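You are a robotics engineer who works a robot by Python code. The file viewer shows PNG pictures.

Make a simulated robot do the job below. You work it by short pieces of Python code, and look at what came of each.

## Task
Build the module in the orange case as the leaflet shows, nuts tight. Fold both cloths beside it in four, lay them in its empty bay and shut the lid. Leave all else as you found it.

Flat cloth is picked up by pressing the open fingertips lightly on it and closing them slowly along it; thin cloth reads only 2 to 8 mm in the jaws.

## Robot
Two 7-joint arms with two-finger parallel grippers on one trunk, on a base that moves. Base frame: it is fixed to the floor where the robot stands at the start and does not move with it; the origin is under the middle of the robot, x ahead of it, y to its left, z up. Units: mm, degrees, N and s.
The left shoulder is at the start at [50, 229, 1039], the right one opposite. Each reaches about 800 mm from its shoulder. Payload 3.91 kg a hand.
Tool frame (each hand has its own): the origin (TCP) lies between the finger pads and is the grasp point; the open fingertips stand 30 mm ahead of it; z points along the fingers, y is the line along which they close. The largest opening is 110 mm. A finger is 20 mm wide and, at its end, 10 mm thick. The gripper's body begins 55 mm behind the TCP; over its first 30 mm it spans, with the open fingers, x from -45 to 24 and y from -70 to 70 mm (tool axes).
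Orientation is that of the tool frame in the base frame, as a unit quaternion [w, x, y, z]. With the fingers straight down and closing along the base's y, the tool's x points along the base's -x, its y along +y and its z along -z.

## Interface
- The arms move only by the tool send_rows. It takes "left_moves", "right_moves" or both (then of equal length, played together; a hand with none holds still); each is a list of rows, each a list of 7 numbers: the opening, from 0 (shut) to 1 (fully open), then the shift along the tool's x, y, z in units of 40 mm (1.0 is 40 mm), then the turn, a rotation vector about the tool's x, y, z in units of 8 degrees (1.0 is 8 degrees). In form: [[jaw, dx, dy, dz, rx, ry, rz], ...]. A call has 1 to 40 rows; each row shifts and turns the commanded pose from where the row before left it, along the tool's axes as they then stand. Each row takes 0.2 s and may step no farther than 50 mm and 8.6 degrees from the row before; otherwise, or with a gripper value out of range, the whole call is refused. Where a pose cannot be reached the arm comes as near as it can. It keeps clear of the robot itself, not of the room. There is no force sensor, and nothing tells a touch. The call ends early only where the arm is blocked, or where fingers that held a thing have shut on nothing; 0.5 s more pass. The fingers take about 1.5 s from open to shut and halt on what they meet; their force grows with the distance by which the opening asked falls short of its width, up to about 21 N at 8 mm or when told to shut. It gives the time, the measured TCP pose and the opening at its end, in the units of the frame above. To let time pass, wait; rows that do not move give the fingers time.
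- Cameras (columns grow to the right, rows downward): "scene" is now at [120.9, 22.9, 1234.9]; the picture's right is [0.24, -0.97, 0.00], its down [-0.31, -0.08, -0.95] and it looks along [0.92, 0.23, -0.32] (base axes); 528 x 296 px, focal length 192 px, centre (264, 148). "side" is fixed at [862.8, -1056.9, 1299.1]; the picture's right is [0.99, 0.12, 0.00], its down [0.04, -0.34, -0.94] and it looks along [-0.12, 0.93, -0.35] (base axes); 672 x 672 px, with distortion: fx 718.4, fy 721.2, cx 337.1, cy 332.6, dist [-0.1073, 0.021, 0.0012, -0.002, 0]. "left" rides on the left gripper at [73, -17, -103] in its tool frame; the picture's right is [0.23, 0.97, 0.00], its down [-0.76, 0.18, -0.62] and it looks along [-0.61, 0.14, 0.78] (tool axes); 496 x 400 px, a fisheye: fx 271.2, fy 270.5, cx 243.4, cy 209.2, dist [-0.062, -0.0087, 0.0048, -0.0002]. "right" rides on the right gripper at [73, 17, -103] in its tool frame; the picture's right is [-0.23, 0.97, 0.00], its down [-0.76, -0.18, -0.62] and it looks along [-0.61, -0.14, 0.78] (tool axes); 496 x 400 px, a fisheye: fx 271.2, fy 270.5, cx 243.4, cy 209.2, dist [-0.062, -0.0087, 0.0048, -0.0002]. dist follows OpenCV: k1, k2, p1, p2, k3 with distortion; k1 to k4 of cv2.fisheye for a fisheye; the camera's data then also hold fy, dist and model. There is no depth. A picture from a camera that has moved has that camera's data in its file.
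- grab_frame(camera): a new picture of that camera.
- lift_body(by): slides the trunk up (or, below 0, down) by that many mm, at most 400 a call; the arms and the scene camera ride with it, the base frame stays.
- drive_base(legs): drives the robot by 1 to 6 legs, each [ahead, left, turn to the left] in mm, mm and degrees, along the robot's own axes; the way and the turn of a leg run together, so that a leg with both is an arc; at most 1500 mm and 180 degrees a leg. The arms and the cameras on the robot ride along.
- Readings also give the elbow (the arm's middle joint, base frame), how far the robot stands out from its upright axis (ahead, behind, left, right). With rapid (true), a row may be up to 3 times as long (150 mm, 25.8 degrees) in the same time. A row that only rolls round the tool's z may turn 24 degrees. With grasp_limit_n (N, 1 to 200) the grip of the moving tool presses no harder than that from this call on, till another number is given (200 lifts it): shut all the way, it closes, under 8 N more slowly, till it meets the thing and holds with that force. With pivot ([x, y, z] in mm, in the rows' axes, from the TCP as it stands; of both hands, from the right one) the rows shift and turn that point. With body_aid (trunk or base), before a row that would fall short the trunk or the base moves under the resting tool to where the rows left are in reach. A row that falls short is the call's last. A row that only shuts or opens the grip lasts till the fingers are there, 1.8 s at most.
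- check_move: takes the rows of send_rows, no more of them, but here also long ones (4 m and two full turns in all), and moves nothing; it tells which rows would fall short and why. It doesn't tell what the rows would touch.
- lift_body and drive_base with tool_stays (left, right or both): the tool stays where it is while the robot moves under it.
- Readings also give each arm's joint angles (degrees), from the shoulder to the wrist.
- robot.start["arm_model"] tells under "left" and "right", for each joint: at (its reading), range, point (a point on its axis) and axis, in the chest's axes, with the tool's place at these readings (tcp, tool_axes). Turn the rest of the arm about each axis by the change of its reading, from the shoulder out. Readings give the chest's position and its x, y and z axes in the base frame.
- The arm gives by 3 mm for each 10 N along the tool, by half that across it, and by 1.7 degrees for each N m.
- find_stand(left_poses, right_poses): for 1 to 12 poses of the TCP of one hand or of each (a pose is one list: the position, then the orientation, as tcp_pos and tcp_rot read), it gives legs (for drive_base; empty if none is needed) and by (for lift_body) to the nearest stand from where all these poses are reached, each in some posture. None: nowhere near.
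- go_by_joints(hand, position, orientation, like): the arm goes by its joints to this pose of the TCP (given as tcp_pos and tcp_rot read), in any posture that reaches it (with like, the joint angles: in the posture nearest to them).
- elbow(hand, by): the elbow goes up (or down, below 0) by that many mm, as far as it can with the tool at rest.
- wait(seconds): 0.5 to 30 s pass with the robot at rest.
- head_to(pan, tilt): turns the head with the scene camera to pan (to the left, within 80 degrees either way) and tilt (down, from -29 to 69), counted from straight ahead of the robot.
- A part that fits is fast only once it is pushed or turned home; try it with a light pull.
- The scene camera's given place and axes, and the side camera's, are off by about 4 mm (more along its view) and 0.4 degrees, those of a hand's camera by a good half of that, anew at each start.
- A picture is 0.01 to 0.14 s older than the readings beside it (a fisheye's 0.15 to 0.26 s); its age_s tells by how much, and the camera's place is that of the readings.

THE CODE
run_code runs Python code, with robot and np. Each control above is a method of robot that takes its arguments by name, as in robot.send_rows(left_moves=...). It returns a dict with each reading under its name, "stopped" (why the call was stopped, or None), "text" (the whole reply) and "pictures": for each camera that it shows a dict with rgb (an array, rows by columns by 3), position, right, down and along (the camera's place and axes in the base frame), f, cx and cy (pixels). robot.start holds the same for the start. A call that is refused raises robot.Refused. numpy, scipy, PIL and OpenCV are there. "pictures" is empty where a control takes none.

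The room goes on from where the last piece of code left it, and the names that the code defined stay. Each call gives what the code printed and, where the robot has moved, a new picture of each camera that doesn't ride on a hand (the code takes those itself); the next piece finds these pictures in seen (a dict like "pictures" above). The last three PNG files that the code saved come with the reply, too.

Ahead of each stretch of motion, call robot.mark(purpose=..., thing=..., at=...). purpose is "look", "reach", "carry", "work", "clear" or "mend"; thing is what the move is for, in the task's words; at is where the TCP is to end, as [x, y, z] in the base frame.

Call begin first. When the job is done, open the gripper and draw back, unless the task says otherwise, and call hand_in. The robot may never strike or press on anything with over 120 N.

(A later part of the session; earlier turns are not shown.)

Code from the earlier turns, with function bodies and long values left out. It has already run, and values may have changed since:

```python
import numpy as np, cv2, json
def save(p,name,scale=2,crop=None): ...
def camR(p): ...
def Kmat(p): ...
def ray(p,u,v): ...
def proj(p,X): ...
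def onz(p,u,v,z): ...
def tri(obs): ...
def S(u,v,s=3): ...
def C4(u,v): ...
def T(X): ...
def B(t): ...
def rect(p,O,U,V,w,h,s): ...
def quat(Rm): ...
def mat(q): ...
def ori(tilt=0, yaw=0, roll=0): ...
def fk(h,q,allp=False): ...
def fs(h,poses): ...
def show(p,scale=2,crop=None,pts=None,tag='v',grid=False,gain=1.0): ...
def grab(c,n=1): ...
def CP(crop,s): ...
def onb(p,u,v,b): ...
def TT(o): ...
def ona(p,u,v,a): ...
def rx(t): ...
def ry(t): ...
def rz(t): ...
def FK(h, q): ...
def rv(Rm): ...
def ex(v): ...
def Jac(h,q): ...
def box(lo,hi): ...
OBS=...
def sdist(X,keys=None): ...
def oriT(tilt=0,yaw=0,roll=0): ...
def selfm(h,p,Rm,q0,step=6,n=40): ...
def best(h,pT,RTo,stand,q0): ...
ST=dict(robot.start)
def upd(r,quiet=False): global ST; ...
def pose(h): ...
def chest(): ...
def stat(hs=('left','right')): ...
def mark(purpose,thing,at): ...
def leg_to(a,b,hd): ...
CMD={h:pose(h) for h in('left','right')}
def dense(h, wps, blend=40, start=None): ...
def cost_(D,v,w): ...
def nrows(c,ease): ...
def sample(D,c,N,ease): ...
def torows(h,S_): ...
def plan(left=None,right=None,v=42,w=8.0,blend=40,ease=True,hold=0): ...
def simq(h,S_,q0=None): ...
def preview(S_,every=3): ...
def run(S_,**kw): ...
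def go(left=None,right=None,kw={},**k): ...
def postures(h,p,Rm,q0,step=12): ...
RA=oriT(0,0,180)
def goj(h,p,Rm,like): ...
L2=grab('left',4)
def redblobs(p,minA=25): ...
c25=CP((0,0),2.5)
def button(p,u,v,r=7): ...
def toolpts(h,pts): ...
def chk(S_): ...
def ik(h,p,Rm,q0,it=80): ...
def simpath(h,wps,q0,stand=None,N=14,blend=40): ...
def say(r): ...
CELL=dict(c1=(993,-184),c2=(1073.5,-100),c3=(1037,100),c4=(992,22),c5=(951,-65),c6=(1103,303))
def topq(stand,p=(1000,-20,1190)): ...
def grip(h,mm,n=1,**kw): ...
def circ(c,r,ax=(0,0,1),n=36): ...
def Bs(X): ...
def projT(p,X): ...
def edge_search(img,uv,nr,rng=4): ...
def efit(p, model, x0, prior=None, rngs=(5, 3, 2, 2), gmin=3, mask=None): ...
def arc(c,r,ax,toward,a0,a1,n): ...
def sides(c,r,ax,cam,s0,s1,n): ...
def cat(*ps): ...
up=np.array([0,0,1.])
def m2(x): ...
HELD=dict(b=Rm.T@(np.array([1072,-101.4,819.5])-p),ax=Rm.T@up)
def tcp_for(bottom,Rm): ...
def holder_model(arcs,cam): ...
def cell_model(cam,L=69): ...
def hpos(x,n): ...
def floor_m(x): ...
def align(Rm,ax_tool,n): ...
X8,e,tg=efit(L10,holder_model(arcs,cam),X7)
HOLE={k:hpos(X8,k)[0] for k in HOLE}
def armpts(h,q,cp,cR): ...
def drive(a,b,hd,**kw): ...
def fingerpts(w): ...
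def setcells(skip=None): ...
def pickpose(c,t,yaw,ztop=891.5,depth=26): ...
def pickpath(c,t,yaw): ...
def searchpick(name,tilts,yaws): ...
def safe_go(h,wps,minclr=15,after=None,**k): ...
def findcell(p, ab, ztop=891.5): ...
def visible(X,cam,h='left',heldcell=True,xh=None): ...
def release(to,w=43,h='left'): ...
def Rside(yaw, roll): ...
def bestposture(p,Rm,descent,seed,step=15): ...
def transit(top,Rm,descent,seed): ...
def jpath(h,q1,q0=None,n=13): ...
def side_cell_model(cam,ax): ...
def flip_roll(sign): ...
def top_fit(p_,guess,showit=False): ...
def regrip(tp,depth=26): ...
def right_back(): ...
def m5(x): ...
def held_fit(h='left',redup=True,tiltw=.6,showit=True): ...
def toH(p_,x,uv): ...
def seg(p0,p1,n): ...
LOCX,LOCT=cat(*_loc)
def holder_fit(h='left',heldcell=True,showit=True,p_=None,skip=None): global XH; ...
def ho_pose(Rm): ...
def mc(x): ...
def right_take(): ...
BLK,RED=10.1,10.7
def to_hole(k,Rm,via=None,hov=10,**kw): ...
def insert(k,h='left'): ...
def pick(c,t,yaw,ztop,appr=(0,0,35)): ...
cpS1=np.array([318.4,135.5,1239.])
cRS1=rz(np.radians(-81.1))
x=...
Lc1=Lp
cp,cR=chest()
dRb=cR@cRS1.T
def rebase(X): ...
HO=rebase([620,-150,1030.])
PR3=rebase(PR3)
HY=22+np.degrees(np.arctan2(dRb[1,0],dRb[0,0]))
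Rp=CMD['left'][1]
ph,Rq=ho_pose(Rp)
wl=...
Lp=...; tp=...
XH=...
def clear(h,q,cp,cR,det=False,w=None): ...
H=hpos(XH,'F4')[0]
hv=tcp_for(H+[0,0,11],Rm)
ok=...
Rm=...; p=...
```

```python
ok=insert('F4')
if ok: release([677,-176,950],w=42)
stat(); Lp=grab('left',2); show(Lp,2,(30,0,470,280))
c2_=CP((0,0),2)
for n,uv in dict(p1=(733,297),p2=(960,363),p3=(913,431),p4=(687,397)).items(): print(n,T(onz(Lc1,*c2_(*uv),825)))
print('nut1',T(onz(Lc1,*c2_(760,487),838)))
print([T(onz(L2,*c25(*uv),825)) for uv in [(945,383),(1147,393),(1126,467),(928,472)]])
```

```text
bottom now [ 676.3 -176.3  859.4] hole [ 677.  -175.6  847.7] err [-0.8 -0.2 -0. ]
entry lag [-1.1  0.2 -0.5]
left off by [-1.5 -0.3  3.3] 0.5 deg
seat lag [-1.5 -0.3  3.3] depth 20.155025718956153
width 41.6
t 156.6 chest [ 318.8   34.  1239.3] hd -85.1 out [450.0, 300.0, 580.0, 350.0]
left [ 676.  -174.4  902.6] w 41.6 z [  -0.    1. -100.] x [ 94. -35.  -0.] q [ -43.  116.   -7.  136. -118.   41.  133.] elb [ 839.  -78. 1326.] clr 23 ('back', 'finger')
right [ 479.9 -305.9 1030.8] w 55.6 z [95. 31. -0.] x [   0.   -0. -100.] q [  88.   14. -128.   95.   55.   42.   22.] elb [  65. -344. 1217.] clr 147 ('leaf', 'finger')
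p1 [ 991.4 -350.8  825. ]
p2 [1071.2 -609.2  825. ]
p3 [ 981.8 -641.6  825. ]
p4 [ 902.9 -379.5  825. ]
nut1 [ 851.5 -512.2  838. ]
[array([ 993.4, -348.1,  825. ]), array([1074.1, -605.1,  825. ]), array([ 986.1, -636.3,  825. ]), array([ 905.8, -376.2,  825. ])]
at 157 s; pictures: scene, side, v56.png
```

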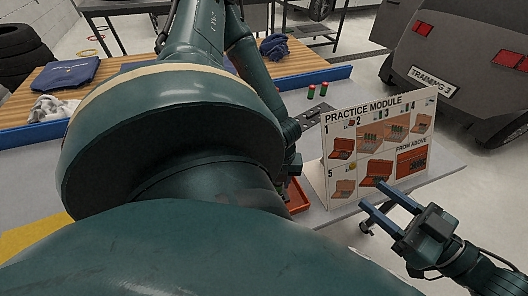

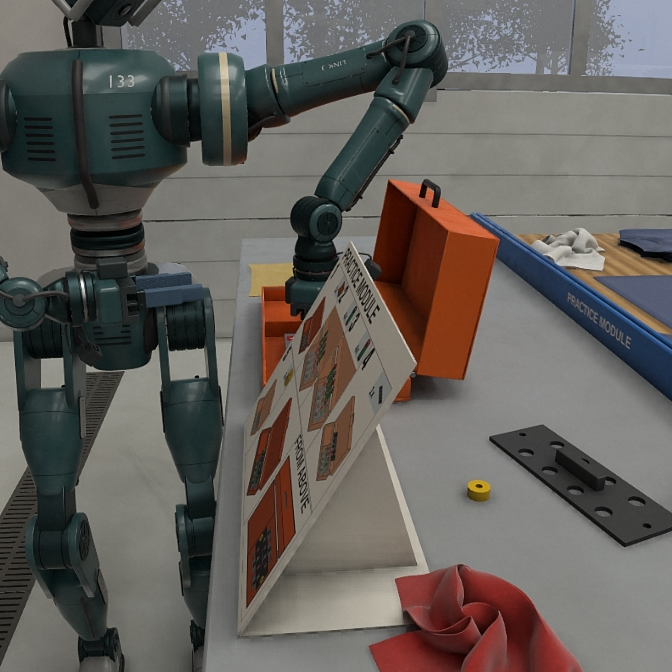

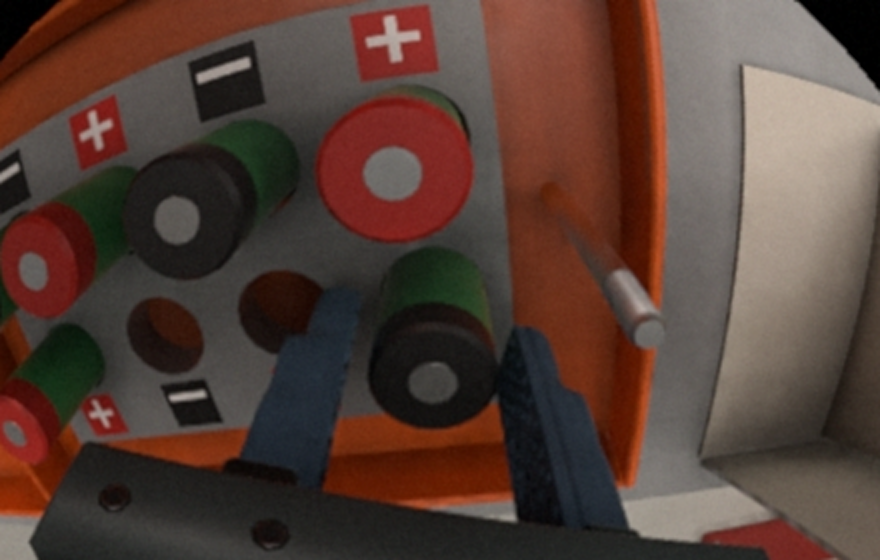

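```python
OBS['front4']=box([660,-192,849],[694,-159,899])
MIR=np.diag([1,-1,1.])
def topq_h(h,stand,p,Rm,seed):
    cp=np.array([stand[0],stand[1],stand[3]],float); cR=rz(np.radians(stand[2]))
    return ik(h,cR.T@(np.array(p)-cp),cR.T@Rm,seed)
for stand in [(315,-430,81,1239),(315,-480,81,1239),(315,-450,72,1239)]:
    print(stand); q,e=topq_h('right',stand,[950,-560,1200],oriT(15,0,180),[30,135,-80,85,-30,60,10]); print(q.round(),e)
    def step(name,wp,**k):
        global q
        r=simpath('right',wp,q,stand,**k); q=r[0]; print('  ',name,say(r))
    for c,t,yw,hh,yi in [('c8',28,-20,'F2',None),('c7',20,-10,'F3',0)]:
        setcells(c); top,p2,p1,p,Rm=pickpath(CELL[c],t,yw)
        step(c,[(p+[-30,0,120],Rm),(p+[0,0,38],Rm),(p,Rm)],blend=20)
        step('back',[(p+[-30,0,120],Rm),([900,-400,1200],Rm),([740,-200,1210],oriT(t*.5,30,180))],blend=60)
        H=HOLE[hh]; Ri=oriT(0,68,180) if yi is None else oriT(t,yi,180)
        step(hh,[([H[0],H[1],1000],Ri),([H[0],H[1],903],Ri),([H[0],H[1],1000],Ri),([740,-200,1210],oriT(10,0,180)),([950,-520,1200],oriT(15,0,180))])
    Rp_=oriT(0,17,180)
    step('plate',[([988,-494,1050],Rp_),([988,-494,860],Rp_)])
    step('place',[([988,-494,1200],Rp_),([720,-200,1200],oriT(0,0,180)),([702,-100,1100],RA),([702,-100,935],RA)],blend=50)
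```

```text
(315, -430, 81, 1239)
[ 98. 145. -60. 102. -99. 113.  32.] 8.792909288149
   c8 [ 133.  138. -103.   56. -137.   61.   27.] e0.0 (-30, 'leaf', 5)
   back [ 17.  97.  16. 131. -77. 110.  92.] e0.0 (-44, 'leaf', 5)
   F2 [ 93. 145. -62. 107. -94. 108.  40.] e0.0 (9, 'back', 'finger')
   c7 [ 122.  130. -116.   57. -116.   61.   28.] e0.0 (19, 'leaf', 4)
   back [ 13.  97.  19. 128. -74. 111.  91.] e0.0 (23, 'leaf', 5)
   F3 [ 93. 145. -62. 107. -94. 108.  40.] e0.0 (11, 'front4', 'finger')
   plate [ 115.  137. -122.   83. -107.   74.   17.] e0.0 (6, 'leaf', 5)
   place [-58. 124.  25. 113. -86.  49. 127.] e0.0 (13, 'leaf', 5)
(315, -480, 81, 1239)
[ 98. 142. -62. 108. -98. 113.  41.] 0.009085827676865707
   c8 [ 125.  135. -113.   62. -131.   59.   41.] e0.0 (-9, 'leaf', 5)
   back [ -1. 112.  22. 123. -74.  94.  89.] e0.0 (-7, 'leaf', 5)
   F2 [ 78. 145. -63. 110. -85.  95.  48.] e0.0 (9, 'back', 'finger')
   c7 [ 104.  120. -126.   62. -100.   50.   42.] e0.0 (29, 'cellc8', 'finger')
   back [ -1. 112.  21. 121. -71.  94.  87.] e0.0 (34, 'cellc8', 'finger')
   F3 [ 78. 145. -63. 110. -85.  95.  48.] e0.0 (11, 'front4', 'finger')
   plate [  96.  122. -127.   84.  -90.   58.   27.] e0.0 (81, 'leaf', 4)
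   place [-60. 135.  24. 102. -73.  44. 119.] e0.0 (16, 'back', 'finger')
(315, -450, 72, 1239)
[ 66. 145. -63. 108. -77.  84.  41.] 8.290375650397564e-05
   c8 [  87.  111. -129.   63.  -95.   34.   57.] e0.0 (25, 'cellc7', 'finger')
   back [-12. 122.  30. 122. -69.  85.  86.] e0.0 (32, 'cellc7', 'finger')
   F2 [ 66. 139. -59. 110. -79.  87.  48.] e23.5 (20, 'back', 'finger')
   c7 [  77.  103. -121.   62.  -79.   38.   42.] e0.0 (29, 'cellc8', 'finger')
   back [-14. 121.  32. 119. -67.  86.  84.] e0.0 (34, 'cellc8', 'finger')
   F3 [ 71. 137. -59. 110. -82.  92.  49.] e24.2 (23, 'front4', 'finger')
   plate [  76.  107. -119.   84.  -79.   48.   27.] e0.0 (93, 'table', 22)
   place [-64. 145.  29. 101. -71.  44. 118.] e0.0 (16, 'back', 'finger')
at 157 s; pictures: none, as the robot has not moved
```

```python
p0,R0_=CMD['left']; pr0,Rr0=CMD['right']
mark('clear','cell',[600,-280,1200])
wl=[(p0+[0,0,45],R0_),([650,-210,985],R0_),([615,-255,1060],oriT(0,-30,180)),([590,-290,1200],oriT(0,-45,180))]
wr=[(pr0+[-30,-30,170],Rr0)]
print(say(simpath('left',wl,ST['left_joint angles'],blend=20)),say(simpath('right',wr,ST['right_joint angles'])))
S_=plan(left=wl,right=wr,blend=20); t=chk(S_); print(t)
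if t.startswith('every'):
    run(S_); stat()
    mark('reach','cell',[1131,-560,895])
    print(leg_to(305,-490,75)); drive(305,-490,75); stat()
    upd(robot.head_to(pan=-35,tilt=45))
```

```text
[-15. 136.  31. 122. -48.  75.  85.] e0.0 (10, 'front4', 'finger') [ 114.   22. -126.  105.   56.   42.   42.] e0.0 (158, 'leaf', 'finger')
every row is in reach
t 159.0 chest [ 319.2   34.  1239.3] hd -85.1 out [480.0, 300.0, 520.0, 400.0]
left [ 589.2 -289.6 1201. ] w 41.6 z [   0.   -0. -100.] x [ 71. -71.   0.] q [-16. 135.  33. 122. -48.  76.  86.] elb [ 770.  -57. 1451.] clr 140 ('leaf', 'finger')
right [ 450.2 -335.4 1201.2] w 55.6 z [95. 32. -0.] x [  -0.   -0. -100.] q [ 114.   22. -126.  105.   55.   42.   42.] elb [  18. -317. 1346.] clr 258 ('leaf', 'finger')
[42.51418744267378, -739.8710303774836, 160.1247086723523]
t 166.0 chest [ 311.2 -497.4 1239.3] hd 76.8 out [480.0, 300.0, 520.0, 400.0]
left [ 157.1 -105.3 1200.5] w 41.6 z [   0.    0. -100.] x [-45.  89.   0.] q [-16. 135.  33. 122. -49.  76.  86.] elb [ -88. -269. 1451.] clr 516 ('table', 0)
right [ 304.2 -104.9 1200.6] w 55.6 z [-100.   -0.   -0.] x [   0.    0. -100.] q [ 114.   22. -126.  105.   55.   42.   42.] elb [ 708. -259. 1345.] clr 143 ('leaf', 0)
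at 168 s; pictures: scene, side
```

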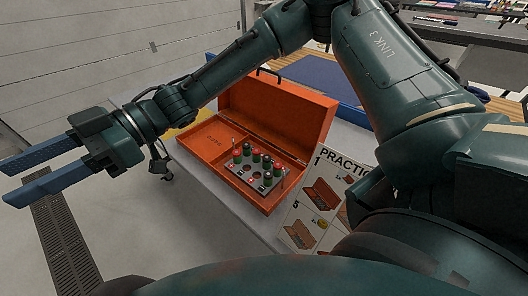

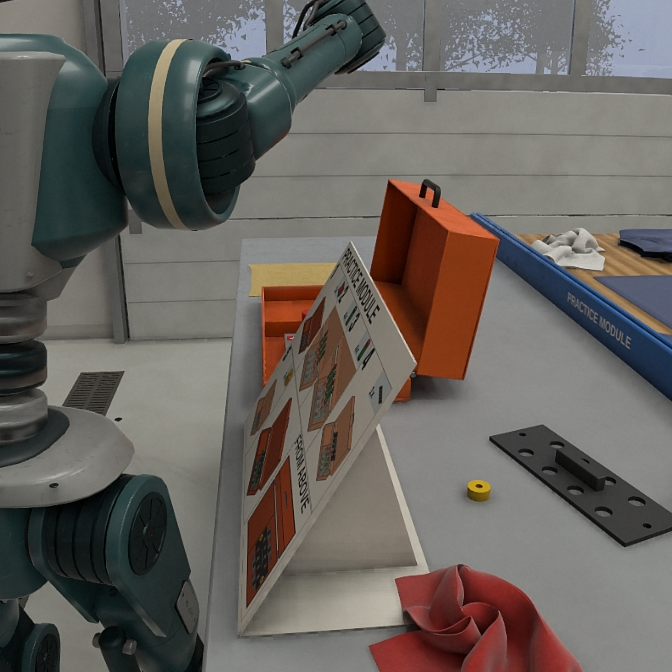

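```python
setcells('c7'); top,p2,p1,p,Rm=pickpath(CELL['c7'],20,-8)
cp,cR=chest(); q0=np.array(ST['right_joint angles'])
for topp in [[1080,-550,1100],[1060,-550,1200]]:
  for q in postures('right',topp,Rm,[40,125,-90,70,-40,50,20],step=20):
    r=simpath('right',[(p+[-20,0,110],Rm),(p+[0,0,38],Rm),(p,Rm)],q,blend=20); jp=jpath('right',q)
    print(q.round(),say(r),min(jp,key=lambda x:x[1]),min(z for z,_ in jp))
```

```text
[-60. 142. -90.  86.  78.  58. -41.] [-64. 113. -49.  62.  49.  26. -27.] e0.0 (29, 'cellc8', 'finger') (997, -20) 804
[-48. 142. -87.  86.  66.  49. -37.] [-64. 113. -49.  62.  49.  26. -27.] e0.0 (29, 'cellc8', 'finger') (1015, -22) 814
[-37. 141. -84.  86.  52.  41. -31.] [-63. 113. -49.  62.  47.  26. -26.] e0.0 (29, 'cellc8', 'finger') (1032, -13) 825
[-28. 140. -82.  86.  38.  36. -23.] [-53. 110. -50.  62.  31.  23. -17.] e0.0 (29, 'cellc8', 'finger') (838, -15) 838
[-20. 139. -81.  86.  23.  33. -13.] [-44. 107. -53.  62.  15.  21.  -7.] e0.0 (29, 'cellc8', 'finger') (926, -17) 851
[-13. 138. -79.  86.   8.  31.  -2.] [-33. 105. -57.  62.  -0.  21.   3.] e0.0 (29, 'cellc8', 'finger') (894, -18) 864
[ -5. 137. -78.  86.  -7.  31.   8.] [-21. 103. -63.  62. -15.  21.  13.] e0.0 (29, 'cellc8', 'finger') (961, -14) 874
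[  2. 136. -77.  86. -22.  33.  19.] [ -7. 102. -71.  62. -28.  22.  21.] e0.0 (29, 'cellc8', 'finger') (898, -25) 887
[ 10. 135. -76.  86. -37.  36.  29.] [  7. 101. -80.  62. -40.  24.  28.] e0.0 (29, 'cellc8', 'finger') (920, -31) 904
[ 20. 133. -76.  86. -51.  41.  37.] [ 22. 101. -90.  62. -49.  26.  33.] e0.0 (29, 'cellc8', 'finger') (946, -38) 926
[ 32. 131. -76.  86. -64.  47.  43.] [ 37. 101. -99.  62. -57.  29.  37.] e0.0 (29, 'cellc8', 'finger') (978, -36) 951
[ 45. 129. -76.  86. -75.  56.  47.] [  52.  102. -109.   62.  -65.   31.   40.] e0.0 (29, 'cellc8', 'finger') (1014, -38) 978
[ 59. 127. -77.  86. -86.  65.  49.] [  68.  104. -118.   62.  -74.   35.   43.] e0.0 (29, 'cellc8', 'finger') (1052, -29) 1010
[ 73. 125. -80.  86. -95.  74.  49.] [  85.  106. -126.   62.  -84.   40.   44.] e0.0 (29, 'cellc8', 'finger') (1045, -21) 1042
[  88.  124.  -83.   86. -104.   83.   47.] [ 103.  111. -130.   62.  -96.   48.   44.] e0.0 (29, 'cellc8', 'finger') (1081, -3) 1073
[ 104.  123.  -86.   86. -113.   91.   45.] [ 120.  116. -131.   62. -109.   56.   42.] e0.0 (29, 'cellc8', 'finger') (1118, 11) 1098
[ 119.  123.  -90.   86. -122.   98.   41.] [ 134.  122. -128.   62. -122.   65.   37.] e0.0 (14, 'leaf', 4) (1100, 45) 1100
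[ 134.  123.  -94.   86. -132.  105.   36.] [ 146.  127. -123.   62. -134.   72.   32.] e0.0 (-16, 'leaf', 4) (1100, 20) 1100
[ 148.  123.  -97.   86. -142.  110.   29.] [ 157.  131. -118.   62. -146.   77.   25.] e0.0 (-39, 'leaf', 4) (1100, 1) 1100
[ 17. 145. -71.  86. -40.  50.  30.] [ 15. 101. -85.  62. -45.  25.  31.] e0.0 (29, 'cellc8', 'finger') (983, -34) 976
[ 22. 144. -69.  86. -46.  53.  33.] [ 22. 101. -89.  62. -49.  26.  33.] e0.0 (29, 'cellc8', 'finger') (998, -34) 988
[ 32. 140. -66.  86. -59.  60.  40.] [  38.  101. -100.   62.  -58.   29.   37.] e0.0 (29, 'cellc8', 'finger') (1062, -34) 1018
[ 43. 136. -63.  86. -71.  69.  44.] [  54.  102. -110.   62.  -66.   32.   40.] e0.0 (29, 'cellc8', 'finger') (1070, -35) 1049
[ 56. 132. -62.  86. -82.  79.  46.] [  70.  104. -119.   62.  -75.   36.   43.] e0.0 (29, 'cellc8', 'finger') (1107, -18) 1079
[ 69. 127. -61.  86. -93.  89.  47.] [  86.  106. -126.   62.  -84.   41.   44.] e0.0 (29, 'cellc8', 'finger') (1121, 19) 1111
[  83.  123.  -63.   86. -102.   98.   46.] [ 103.  111. -130.   62.  -95.   47.   44.] e0.0 (29, 'cellc8', 'finger') (1144, 31) 1144
[  97.  119.  -66.   86. -112.  106.   43.] [ 118.  116. -131.   62. -107.   55.   42.] e0.0 (29, 'cellc8', 'finger') (1178, 63) 1176
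[ 112.  117.  -71.   86. -121.  113.   39.] [ 131.  121. -129.   62. -119.   63.   38.] e0.0 (22, 'leaf', 4) (1199, 73) 1199
at 168 s; pictures: none, as the robot has not moved
```

```python
wp=[([640,-150,1200],oriT(-35,20,180),54),([900,-360,1190],oriT(5,0,180)),(p+[-25,0,105],Rm)]
r=simpath('right',wp,q0,blend=80); print(say(r),FK('right',r[0])[2][3]@cR.T+cp); print(say(simpath('right',[(p+[0,0,38],Rm),(p,Rm)],r[0],blend=20)))
mark('reach','cell',p)
ok=safe_go('right',wp,after=[(p+[0,0,38],Rm),(p,Rm)],blend=80,hold=1)
if ok:
    Rp7=grab('right',4); x,e,m=findcell(Rp7,CELL['c7'],889); print(x,e); show(Rp7,2,pts=projT(Rp7,m(x)[0]))
```

```text
[ 75. 119. -98.  79. -94.  57.  49.] e82.0 (60, 'lid', 'finger') [ 788.1 -693.1 1270.4]
[  83.  106. -125.   62.  -82.   40.   44.] e0.0 (29, 'cellc8', 'finger')
sim [ 75. 119. -98.  79. -94.  57.  49.] e82.0 (60, 'lid', 'finger')
after [  83.  106. -125.   62.  -82.   40.   44.] e0.0 (29, 'cellc8', 'finger')
NOT MOVED
at 168 s; pictures: none, as the robot has not moved
```

```python
res=[]
for w1 in [[560,-130,1130],[620,-110,1100],[660,-150,1150]]:
  for t1,y1 in [(-35,20),(-20,60),(-10,30)]:
    for w2,t2,y2 in [([800,-300,1170],10,10),([780,-240,1160],20,-20)]:
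        wp=[(w1,oriT(t1,y1,180),54),(w2,oriT(t2,y2,180)),([1000,-440,1130],Rm),(p+[-25,0,105],Rm)]
        r=simpath('right',wp,q0,blend=80); res.append((r[1],-r[2][0],w1,t1,y1,w2,t2,y2,say(r),wp))
res.sort(key=lambda x:(x[0]>1,x[0] if x[0]>1 else x[1]))
for r in res[:6]: print(r[2:9])
```

```text
([660, -150, 1150], -35, 20, [780, -240, 1160], 20, -20, "[ 70. 119. -96.  79. -91.  54.  49.] e0.0 (47, 'lid', 'finger')")
([560, -130, 1130], -35, 20, [780, -240, 1160], 20, -20, "[ 67. 119. -96.  79. -89.  53.  49.] e0.0 (46, 'lid', 'finger')")
([560, -130, 1130], -10, 30, [780, -240, 1160], 20, -20, "[ 64. 119. -95.  79. -88.  51.  49.] e0.0 (46, 'lid', 'finger')")
([620, -110, 1100], -35, 20, [780, -240, 1160], 20, -20, "[ 68. 119. -96.  79. -90.  53.  49.] e0.0 (46, 'lid', 'finger')")
([620, -110, 1100], -10, 30, [780, -240, 1160], 20, -20, "[ 64. 119. -95.  79. -88.  51.  49.] e0.0 (46, 'lid', 'finger')")
([620, -110, 1100], -35, 20, [800, -300, 1170], 10, 10, "[ 108.  123. -105.   79. -113.   74.   44.] e0.0 (45, 'leaf', 'finger')")
at 168 s; pictures: none, as the robot has not moved
```

```python
wp=[([660,-150,1160],oriT(-35,20,180),54),([780,-240,1170],oriT(20,-20,180)),([1000,-440,1140],Rm),(p+[-25,0,105],Rm)]
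ok=safe_go('right',wp,after=[(p+[0,0,38],Rm),(p,Rm)],blend=80,hold=1)
if ok:
    Rp7=grab('right',4); x,e,m=findcell(Rp7,CELL['c7'],889); print(x,e); show(Rp7,2,pts=projT(Rp7,m(x)[0]))
    x8,e,m=findcell(Rp7,CELL['c8'],889); print(x8,e)
```

```text
sim [ 66. 119. -95.  79. -89.  52.  49.] e0.9 (56, 'lid', 'finger')
after [  72.  104. -120.   62.  -76.   36.   43.] e0.0 (29, 'cellc8', 'finger')
right hand would fall short: row 20, 21, 22, 23, 24, 25, 26, 27, 28, 29, 30, 31 (row 20: joint 3, 6 at its end (1 is at the shoulder); short by 9.0 mm and 0.0 degrees; another posture of the arm reaches the last pose; with body_aid the robot looks for a place from which the rows are in reach) NOT MOVED
at 168 s; pictures: scene, side
```

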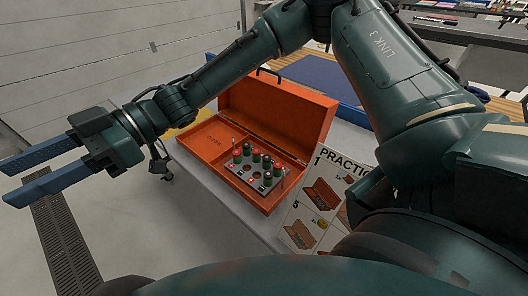

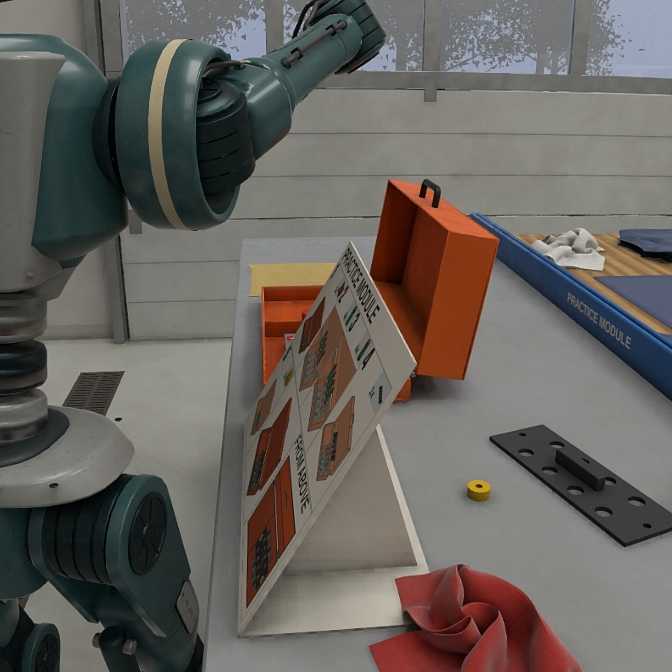

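```python
res=[]
for topp,t in [([1060,-550,1220],20),([1040,-520,1260],20),([1080,-580,1250],28),([1020,-560,1200],20)]:
  Rt=oriT(t,-8,180)
  for q in postures('right',topp,Rt,[70,127,-61,86,-93,89,47],step=12):
    jp=jpath('right',q); mc_=min(c for _,c in jp)
    if mc_<55: continue
    r=simpath('right',[(p+[-25,0,105],Rm),(p+[0,0,38],Rm),(p,Rm)],q,blend=20)
    res.append((r[0][0],topp,t,q,say(r),mc_))
res.sort(key=lambda x:x[0])
for r in res[:5]: print(r[1],r[2],r[3].round(),r[4],r[5])
```

```text
[1040, -520, 1260] 20 [  79.  117.  -48.   86. -104.  110.   48.] [ 103.  111. -130.   62.  -96.   48.   44.] e0.0 (29, 'cellc8', 'finger') 65
[1040, -520, 1260] 20 [  84.  115.  -49.   86. -108.  113.   47.] [ 108.  112. -131.   62. -100.   50.   44.] e0.0 (29, 'cellc8', 'finger') 77
[1080, -580, 1250] 28 [  83.  123.  -55.   83. -110.   99.   39.] [ 109.  112. -131.   62. -100.   50.   44.] e0.0 (29, 'cellc8', 'finger') 56
[1060, -550, 1220] 20 [  93.  118.  -61.   84. -111.  108.   42.] [ 115.  115. -131.   62. -105.   54.   43.] e0.0 (29, 'cellc8', 'finger') 70
[1080, -580, 1250] 28 [  91.  120.  -56.   83. -116.  104.   37.] [ 117.  115. -131.   62. -107.   55.   42.] e0.0 (29, 'cellc8', 'finger') 78
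at 168 s; pictures: none, as the robot has not moved
```

```python
r=res[0]; goj('right',r[1],oriT(r[2],-8,180),r[3]); stat(['right'])
Rp7=grab('right',4); show(Rp7,2.5,grid=20)
for u,v,A in redblobs(Rp7): print(round(u,1),round(v,1),A,T(onz(Rp7,u,v,886)))
print(say(simpath('right',[(p+[-25,0,105],Rm),(p+[0,0,38],Rm),(p,Rm)],ST['right_joint angles'],blend=20)))
```

```text
t 172.3 chest [ 311.2 -497.6 1238.8] hd 76.8 out [410.0, 300.0, 520.0, 770.0]
right [1040.4 -520.5 1259.8] w 55.6 z [ 34.  -5. -94.] x [ 93. -13.  34.] q [  75.  119.  -47.   86. -102.  108.   49.] elb [ 788. -691. 1287.] clr 132 ('leaf', 3)
46.9 288.1 202.0 [873. 284. 886.]
107.8 263.7 160.0 [897.  -70.3 886. ]
399.0 203.2 1341.5 [ 828.9 -763.3  886. ]
257.4 90.7 201.0 [1127.6 -548.6  886. ]
296.1 77.2 193.5 [1130.3 -625.1  886. ]
[ 100.  110. -129.   62.  -93.   46.   44.] e0.0 (29, 'cellc8', 'finger')
at 172 s; pictures: scene, side, v57.png
```

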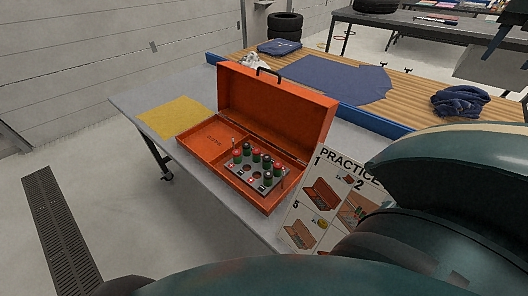

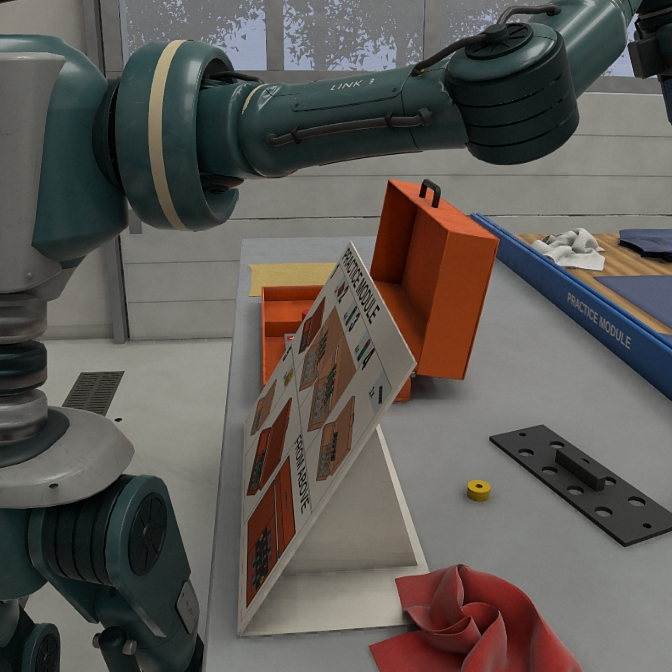

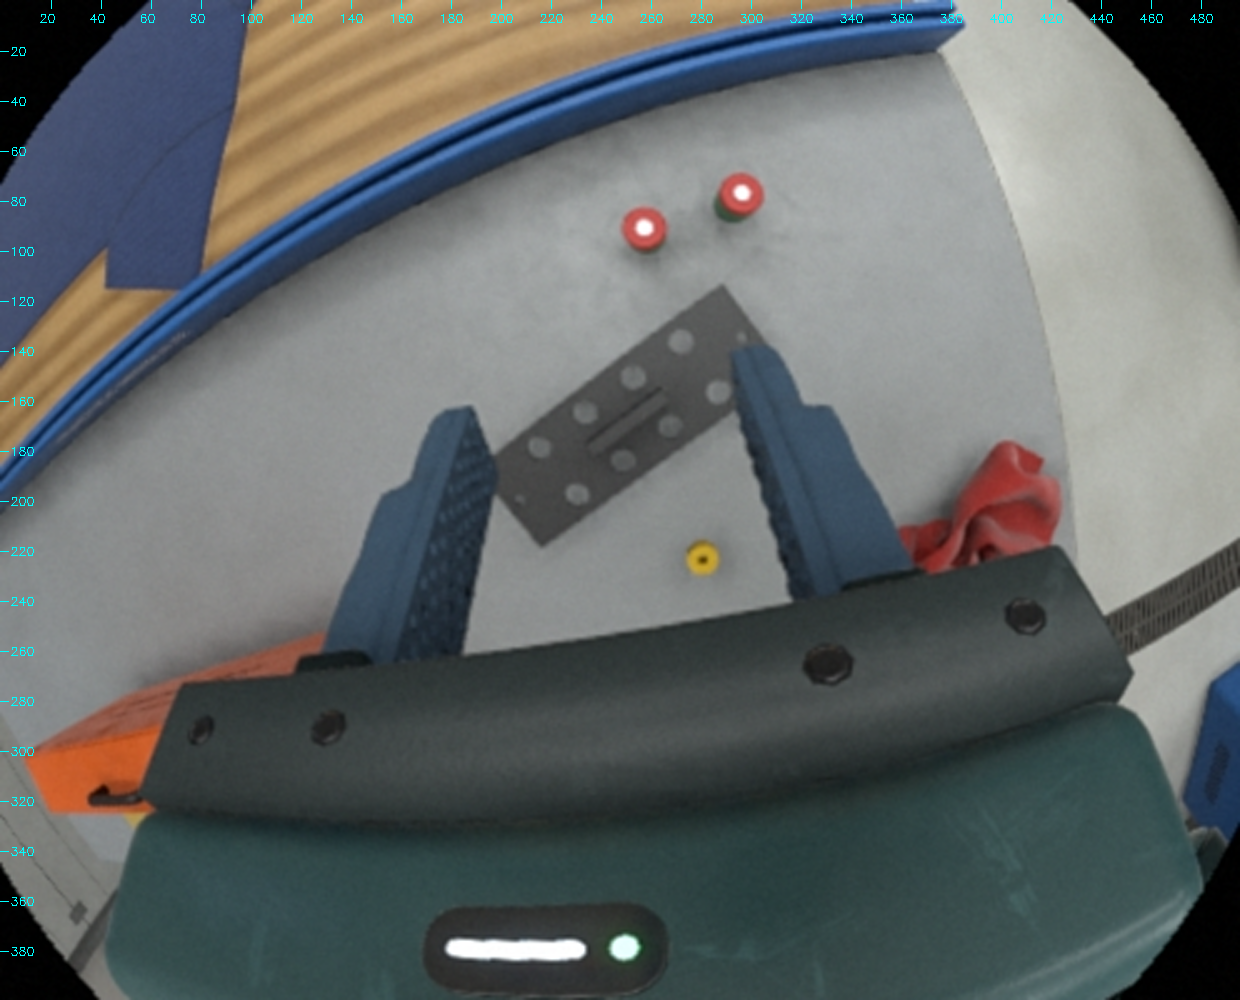

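```python
CELL.update(c7=(1127.6,-548.6),c8=(1130.3,-625.1)); setcells('c7'); top,p2,p1,p,Rm=pickpath(CELL['c7'],17,-5)
ok=safe_go('right',[(p+[-45,0,100],Rm,52)],after=[(p+[0,0,38],Rm),(p,Rm)],hold=1)
Rp7=grab('right',4)
def findcell(p,ab,ztop=891.5):
    uv=projT(p,[ab[0],ab[1],ztop])[0]; bl=redblobs(p,60); u,v,A=min(bl,key=lambda b:np.hypot(b[0]-uv[0],b[1]-uv[1]))
    c=T(onz(p,u,v,ztop-3)); cam=T(p['position']); off=np.linalg.norm((cam-c)[:2])
    def m(x):
        c=np.array([x[0],x[1],x[2]-68.3]); t=np.array(x[:3])
        if off<45: return arc(t,16,up,cam,80,280,20)
        return cat(arc(c,16,up,cam,-65,65,12),sides(c,16,up,cam,10,50,5),arc(t,16,up,cam,95,265,16))
    x,e,tg=efit(p,m,[c[0],c[1],ztop],prior=lambda x:[(x[2]-ztop)*1.5]); return x,e,m
x,e,m=findcell(Rp7,CELL['c7'],888); print(x,e); show(Rp7,2,pts=projT(Rp7,m(x)[0]))
x8,e,m=findcell(Rp7,CELL['c8'],888); print(x8,e)
cp,cR=chest(); r=simpath('right',[(p+[0,0,38],Rm),(p,Rm)],ST['right_joint angles'],blend=20); X,rr=armpts('right',r[0],cp,cR); print(say(r),(sdist(X,['leaf'])['leaf']-rr).min())
```

```text
sim [  90.  122. -101.   83. -101.   66.   47.] e0.0 (93, 'cellc8', 'finger')
after [ 101.  108. -130.   60.  -89.   49.   38.] e0.0 (26, 'cellc8', 'finger')
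t 174.4 chest [ 311.2 -497.7 1239.4] hd 76.8 out [410.0, 300.0, 520.0, 820.0]
right [1077.6 -548.2  994.4] w 52.6 z [ 29.  -3. -96.] x [95. -8. 30.] q [  86.  122. -101.   83.  -99.   64.   47.] elb [ 779. -707. 1245.] clr 94 ('cellc8', 'finger')
[1125.1 -548.7  888. ] 0.04
[1128.2 -625.1  888. ] 0.16
[  96.  107. -129.   60.  -86.   47.   38.] e0.0 (27, 'cellc8', 'finger') 88.77609016929827
at 174 s; pictures: scene, side, v58.png
```

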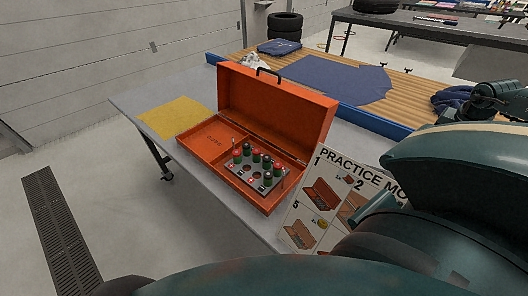

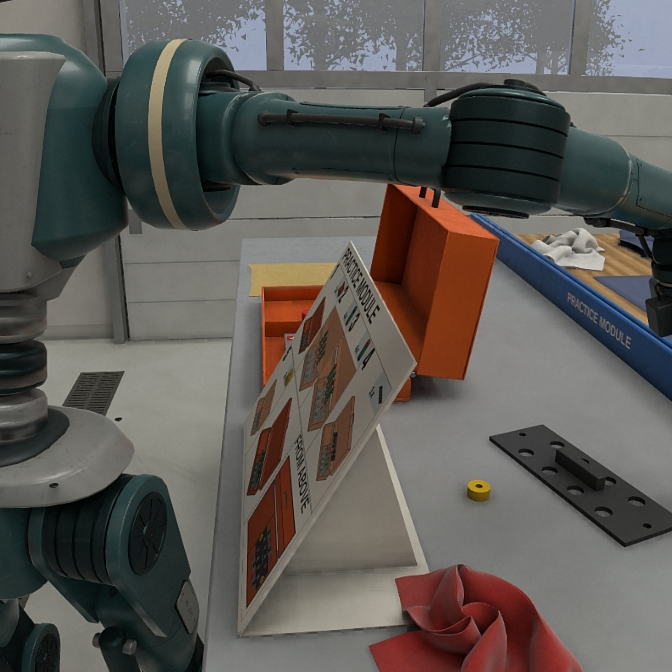

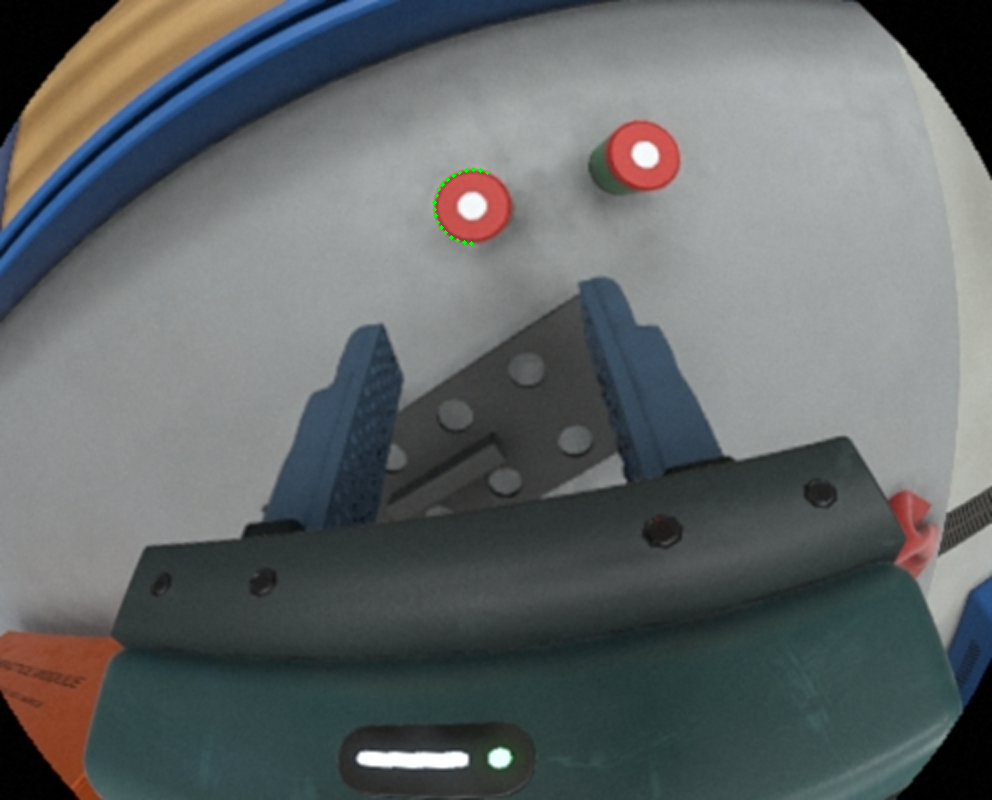

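```python
YB={'left':(0.8,-0.007),'right':(-2.2,0.0)}
def held_fit(h='left',redup=True,tiltw=.6,showit=True,yw=1.):
    p_=grab(h,5); cam=T(p_['position']); p,Rm=pose(h); lo,hi=(BLK,RED) if redup else (RED,BLK)
    t0=np.arctan2(HELD['ax'][0],-HELD['ax'][2]); top0=HELD['b']+HELD['ax']*68.3; y0,ty0=YB[h]
    def par(x):
        ax=np.array([np.sin(x[2]/100),x[4]/100,-np.cos(x[2]/100)]); top=np.array([x[0],x[3],x[1]]); return top-ax*68.3,ax
    def m(x):
        b,ax=par(x); c=p+Rm@b; ax=Rm@ax
        return cat(arc(c+ax*lo,16,ax,cam,-50,50,12),arc(c+ax*(68.3-hi),16,ax,cam,-55,55,14),arc(c+ax*68.3,16,ax,cam,115,245,16))
    x0=np.array([top0[0],top0[2],t0*100,y0,ty0*100])
    x,e,tg=efit(p_,m,x0,prior=lambda x:[(x[1]-x0[1])*.1,(x[2]-x0[2])*tiltw,(x[3]-y0)*yw,(x[4]-ty0*100)*yw],rngs=(4,2.5,2,1.5,1.5))
    HELD['b'],HELD['ax']=par(x); print('held',x,e,'tool',HELD['b'],HELD['ax']*100)
    if showit:
        c=p+Rm@HELD['b']; show(p_,4,(170,90,320,250),pts=projT(p_,np.vstack([m(x)[0],arc(c,16,Rm@HELD['ax'],cam,-50,50,7)[0]])),gain=1.3)
def pick(c,t,yaw,ztop,appr=(0,0,35),h='left',depth=26,**k):
    p,Rm=pickpose(c,t,yaw,ztop,depth); p=p-Rm[:,1]*YB[h][0]
    go(**{h:[(p+np.array(appr),Rm,52),(p,Rm,52)]},v=30,blend=15)
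    if np.linalg.norm(pose(h)[0]-p)>3.5: print('OFF, not closing'); stat([h]); return False
    grip(h,0,2)
    HELD['b']=Rm.T@(np.array([c[0],c[1],ztop-68.3])-p); HELD['ax']=Rm.T@up
    held_fit(h,**k); stat([h]); return True
ok=pick(x[:2],17,-5,888,(-6,0,35),'right',24,yw=.1)
```

```text
right width 31.0
held [ 1.4  6.  26.7 -0.7 -1.1] 0.18 tool [-16.7   0.   71.8] [ 26.4  -1.1 -96.5]
t 176.7 chest [ 311.3 -497.9 1237.7] hd 76.8 out [410.0, 300.0, 520.0, 860.0]
right [1119.7 -550.2  893.5] w 31.0 z [ 29.  -2. -96.] x [95. -8. 29.] q [  96.  108. -128.   61.  -87.   47.   39.] elb [ 819. -648. 1218.] clr 36 ('cellc8', 'finger')
at 177 s; pictures: scene, side, v59.png
```

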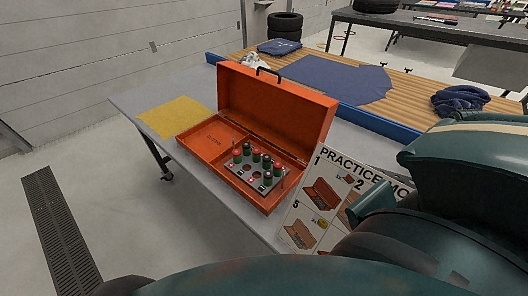

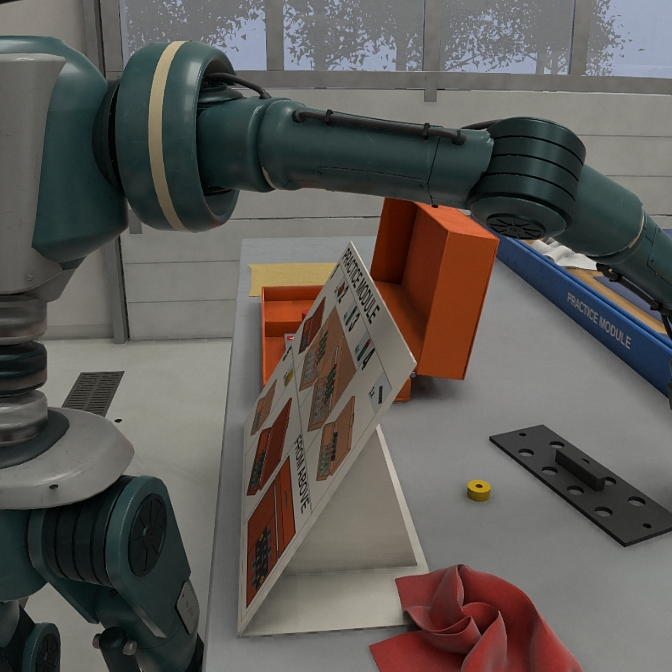

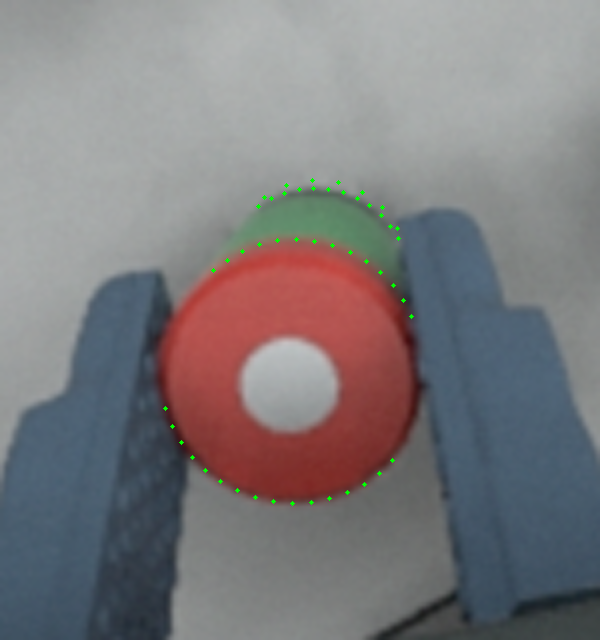

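```python
_B=BLK; BLK=0.01
p,Rm=CMD['right']; HELD['ax']=Rm.T@up; HELD['b']=np.array([1.4,-.7,6.])-HELD['ax']*68.3
held_fit('right',yw=.1,tiltw=.3); BLK=_B
del CELL['c7']; setcells(); Rp=Rm; H=HOLE['F3']
for yaw in [20,40]:
    Ri=align(rz(np.radians(yaw+5))@Rp,HELD['ax'],up); hv=tcp_for(H+[0,0,11],Ri)
    wp=[(p+[-10,0,70],Rp),([950,-420,1200],Rp),([740,-200,1200],Ri),(hv+[0,0,90],Ri),(hv,Ri)]
    r=simpath('right',wp,ST['right_joint angles'],blend=[30,70,70,30,0]); print(yaw,say(r),say(simpath('right',[(hv-[0,0,32],Ri)],r[0])),chk(plan(right=wp,blend=[30,70,70,30,0]))[:200])
```

```text
held [ 1.5  5.9 28.7 -0.6 -0.1] 0.19 tool [-17.8  -0.6  71.4] [ 28.3  -0.1 -95.9]
20 [ -64.  145.   31.  111. -100.   51.  130.] e5.4 (16, 'front4', 'finger') [ -64.  145.   26.  111. -103.   44.  132.] e25.1 (7, 'front4', 'finger') every row is in reach
40 [  74.   56.  -95.  113. -122.   79.   99.] e0.0 (19, 'front4', 'finger') [  71.   55.  -96.  110. -125.   76.  100.] e0.0 (3, 'leaf', 10) every row is in reach
at 177 s; pictures: scene, side, v60.png
```

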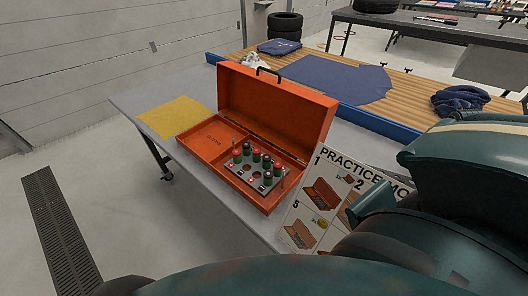

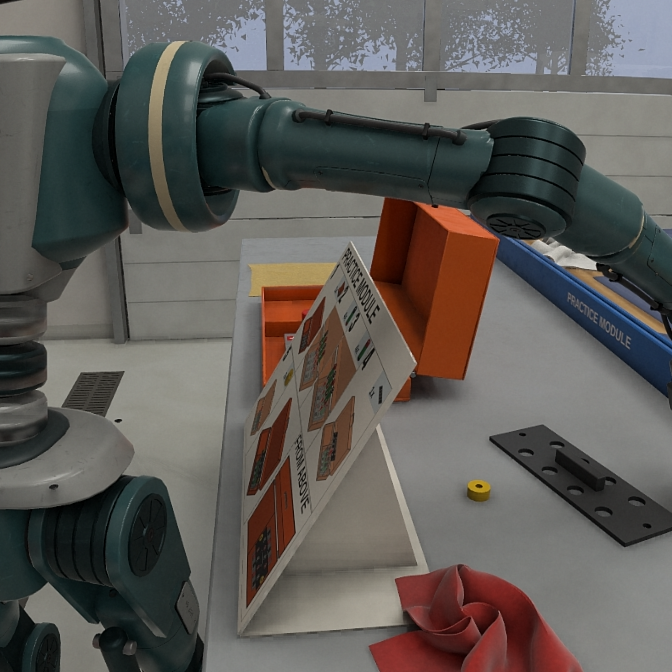

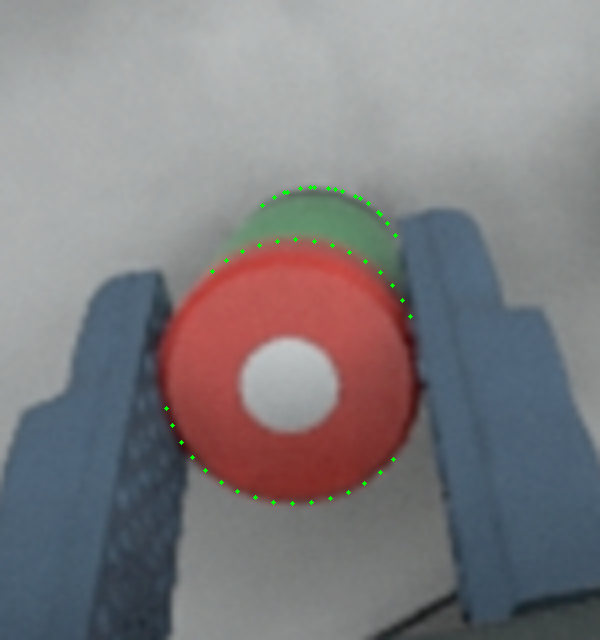

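```python
YB['right']=(-0.6,-0.001)
Ri=align(rz(np.radians(35))@Rp,HELD['ax'],np.array([-.005,.005,1])); hv=tcp_for(H+[0,0,11],Ri)
mark('carry','cell into its socket',hv-[0,0,32])
ok=safe_go('right',[(p+[-10,0,70],Rp),([950,-420,1205],Rp),([740,-200,1205],Ri),(hv+[5,-5,150],Ri)],blend=[30,70,60,0])
print(say(simpath('right',[(hv+[0,0,80],Ri),(hv-[0,0,32],Ri)],ST['right_joint angles'])))
```

```text
sim [-41. 138.  34. 117. -82.  64. 106.] e0.0 (42, 'cellc8', 'finger')
t 181.7 chest [ 311.2 -497.8 1239.6] hd 76.8 out [490.0, 300.0, 520.0, 510.0]
right [ 678.4 -132.7 1083.1] w 31.0 z [ 25.  14. -96.] x [83. 48. 29.] q [-44. 136.  37. 117. -84.  66. 106.] elb [ 785. -382. 1397.] clr 94 ('leaf', 20)
[ -64.  145.   25.  112. -107.   42.  125.] e22.6 (9, 'front4', 'finger')
at 182 s; pictures: scene, side
```

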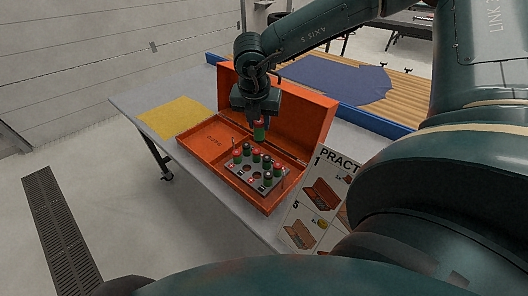

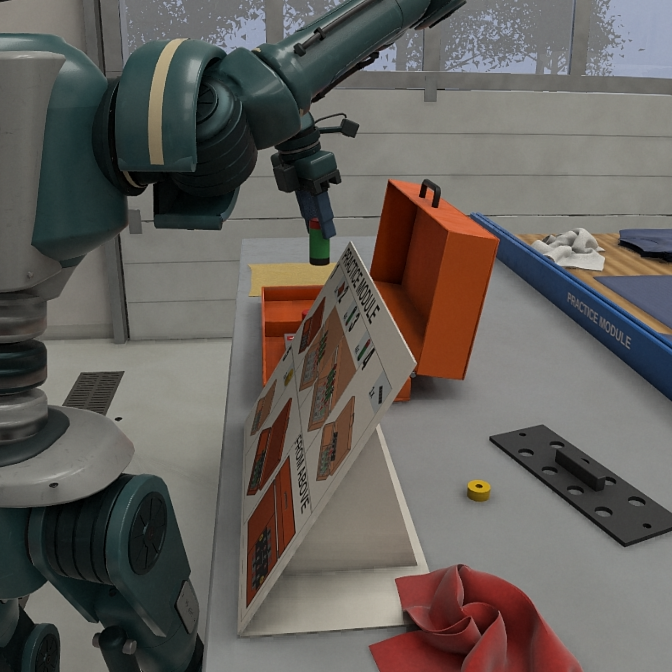

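```python
q0=np.array(ST['right_joint angles']); pc,Rc=pose('right')
for stand in [(315,-420,84,1239),(315,-390,82,1239),(315,-440,88,1239)]:
    print(stand); q,e=topq_h('right',stand,pc,Rc,q0); print(q.round(),e)
    def step(name,wp,**k):
        global q
        r=simpath('right',wp,q,stand,**k); q=r[0]; print('  ',name,say(r))
    step('F3',[(hv+[0,0,80],Ri),(hv-[0,0,32],Ri)])
    setcells('c8'); top,p2,p1,p8,R8=pickpath(CELL['c8'],28,-20)
    step('c8',[(hv+[0,0,80],Ri),([740,-190,1200],Ri),([980,-450,1190],R8),(p8+[-40,15,100],R8),(p8+[-6,0,38],R8),(p8,R8)],blend=50); print((FK('right',q)[2][3]@rz(np.radians(stand[2])).T+[stand[0],stand[1],1239]))
    step('back',[(p8+[-40,15,100],R8),([950,-420,1200],R8),([740,-190,1210],oriT(14,40,180))],blend=60)
    H2=HOLE['F2']; R2=oriT(0,60,180); step('F2',[([H2[0],H2[1],1000],R2),([H2[0],H2[1],903],R2)])
    Rp_=oriT(0,17,180)
    step('plate',[([H2[0],H2[1],1000],R2),([740,-190,1200],R2),([988,-450,1190],Rp_),([988,-494,1050],Rp_),([988,-494,860],Rp_)],blend=50)
    step('place',[([988,-494,1200],Rp_),([720,-200,1200],RA),([702,-100,1100],RA),([702,-100,935],RA)],blend=50)
```

```text
(315, -420, 84, 1239)
[-21. 112.  20. 139. -93.  79. 113.] 0.000507831364084751
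   F3 [ -64.  127.   20.  129. -127.   55.  140.] e0.0 (9, 'front4', 'finger')
   c8 [ 151.  141.  -80.   56. -162.   70.   10.] e0.0 (-45, 'leaf', 4)
[ 746.  -527.7 1040.3]
   back [ 72.  97. -36. 133. -77. 113.  81.] e0.9 (-42, 'leaf', 4)
   F2 [  44.   68.  -64.  112. -111.   81.   67.] e0.0 (14, 'back', 'finger')
   plate [ 106.  138. -122.   81. -100.   68.   15.] e0.0 (16, 'back', 'finger')
   place [  23.   71.  -36.  117. -111.   88.  121.] e0.0 (16, 'back', 'finger')
(315, -390, 82, 1239)
[-19. 111.  20. 142. -93.  81. 113.] 4.876733225734796
   F3 [ -64.  127.   18.  133. -131.   56.  143.] e1.7 (9, 'front4', 'finger')
   c8 [ 148.  139.  -83.   52. -157.   67.    9.] e10.2 (-44, 'leaf', 5)
[ 746.7 -522.1 1052.2]
   back [ 80.  99. -41. 136. -75. 113.  80.] e0.0 (-48, 'leaf', 5)
   F2 [  49.   70.  -72.  117. -111.   78.   69.] e0.0 (14, 'back', 'finger')
   plate [ 111.  140. -120.   80. -103.   71.   11.] e0.0 (13, 'leaf', 5)
   place [  29.   76.  -46.  122. -109.   83.  124.] e0.0 (16, 'back', 'finger')
(315, -440, 88, 1239)
[-15. 106.  16. 138. -95.  84. 112.] 0.007633865884913029
   F3 [ -63.  120.   20.  129. -126.   58.  137.] e0.0 (9, 'front4', 'finger')
   c8 [ 149.  142.  -77.   55. -162.   70.   10.] e5.5 (-44, 'leaf', 4)
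[ 745.3 -530.4 1041.3]
   back [ 79. 100. -43. 132. -78. 113.  81.] e7.4 (-41, 'leaf', 4)
   F2 [  50.   72.  -72.  111. -108.   76.   68.] e0.0 (14, 'back', 'finger')
   plate [ 105.  141. -121.   81.  -99.   67.   16.] e0.0 (16, 'back', 'finger')
   place [-45. 141.  -6. 116. 113. -24. -61.] e242.6 (6, 'leaf', 20)
at 182 s; pictures: none, as the robot has not moved
```

```python
drive(314,-427,83,tool_stays='right'); stat()
XH=X8.copy()
ok=safe_go('right',[(hv+[0,0,70],Ri),(hv+[0,0,6],Ri)],after=[(hv-[0,0,32],Ri)],minclr=5,hold=2)
if ok:
    Rh=grab('right',5); show(Rh,2,(30,0,470,300),pts=projT(Rh,np.vstack([circ(hpos(XH,k)[0],16.7,n=12) for k in ['F2','F3']]+[XH[:3]+LOCX])))
```

```text
t 183.9 chest [ 318.5 -426.6 1239.2] hd 82.9 out [410.0, 300.0, 520.0, 570.0]
left [ 121.9  -53.8 1200.7] w 41.6 z [   0.    0. -100.] x [-55.  84.   0.] q [-16. 135.  32. 122. -48.  76.  86.] elb [-103. -243. 1452.] clr 517 ('table', 0)
right [ 678.2 -130.9 1082.8] w 31.0 z [ 25.  14. -96.] x [83. 48. 28.] q [-26. 118.  24. 137. -92.  76. 114.] elb [ 831. -357. 1367.] clr 94 ('leaf', 20)
sim [ -58.  126.   23.  131. -119.   59.  134.] e0.0 (21, 'front4', 'finger')
after [ -64.  133.   20.  128. -125.   52.  142.] e0.0 (9, 'front4', 'finger')
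t 185.3 chest [ 318.6 -426.3 1239.2] hd 82.9 out [410.0, 300.0, 520.0, 550.0]
right [ 673.8 -127.7  938.3] w 31.0 z [ 25.  14. -96.] x [83. 48. 28.] q [ -58.  126.   23.  131. -119.   59.  133.] elb [ 817. -268. 1324.] clr 21 ('front4', 'finger')
at 185 s; pictures: scene, side, v61.png
```

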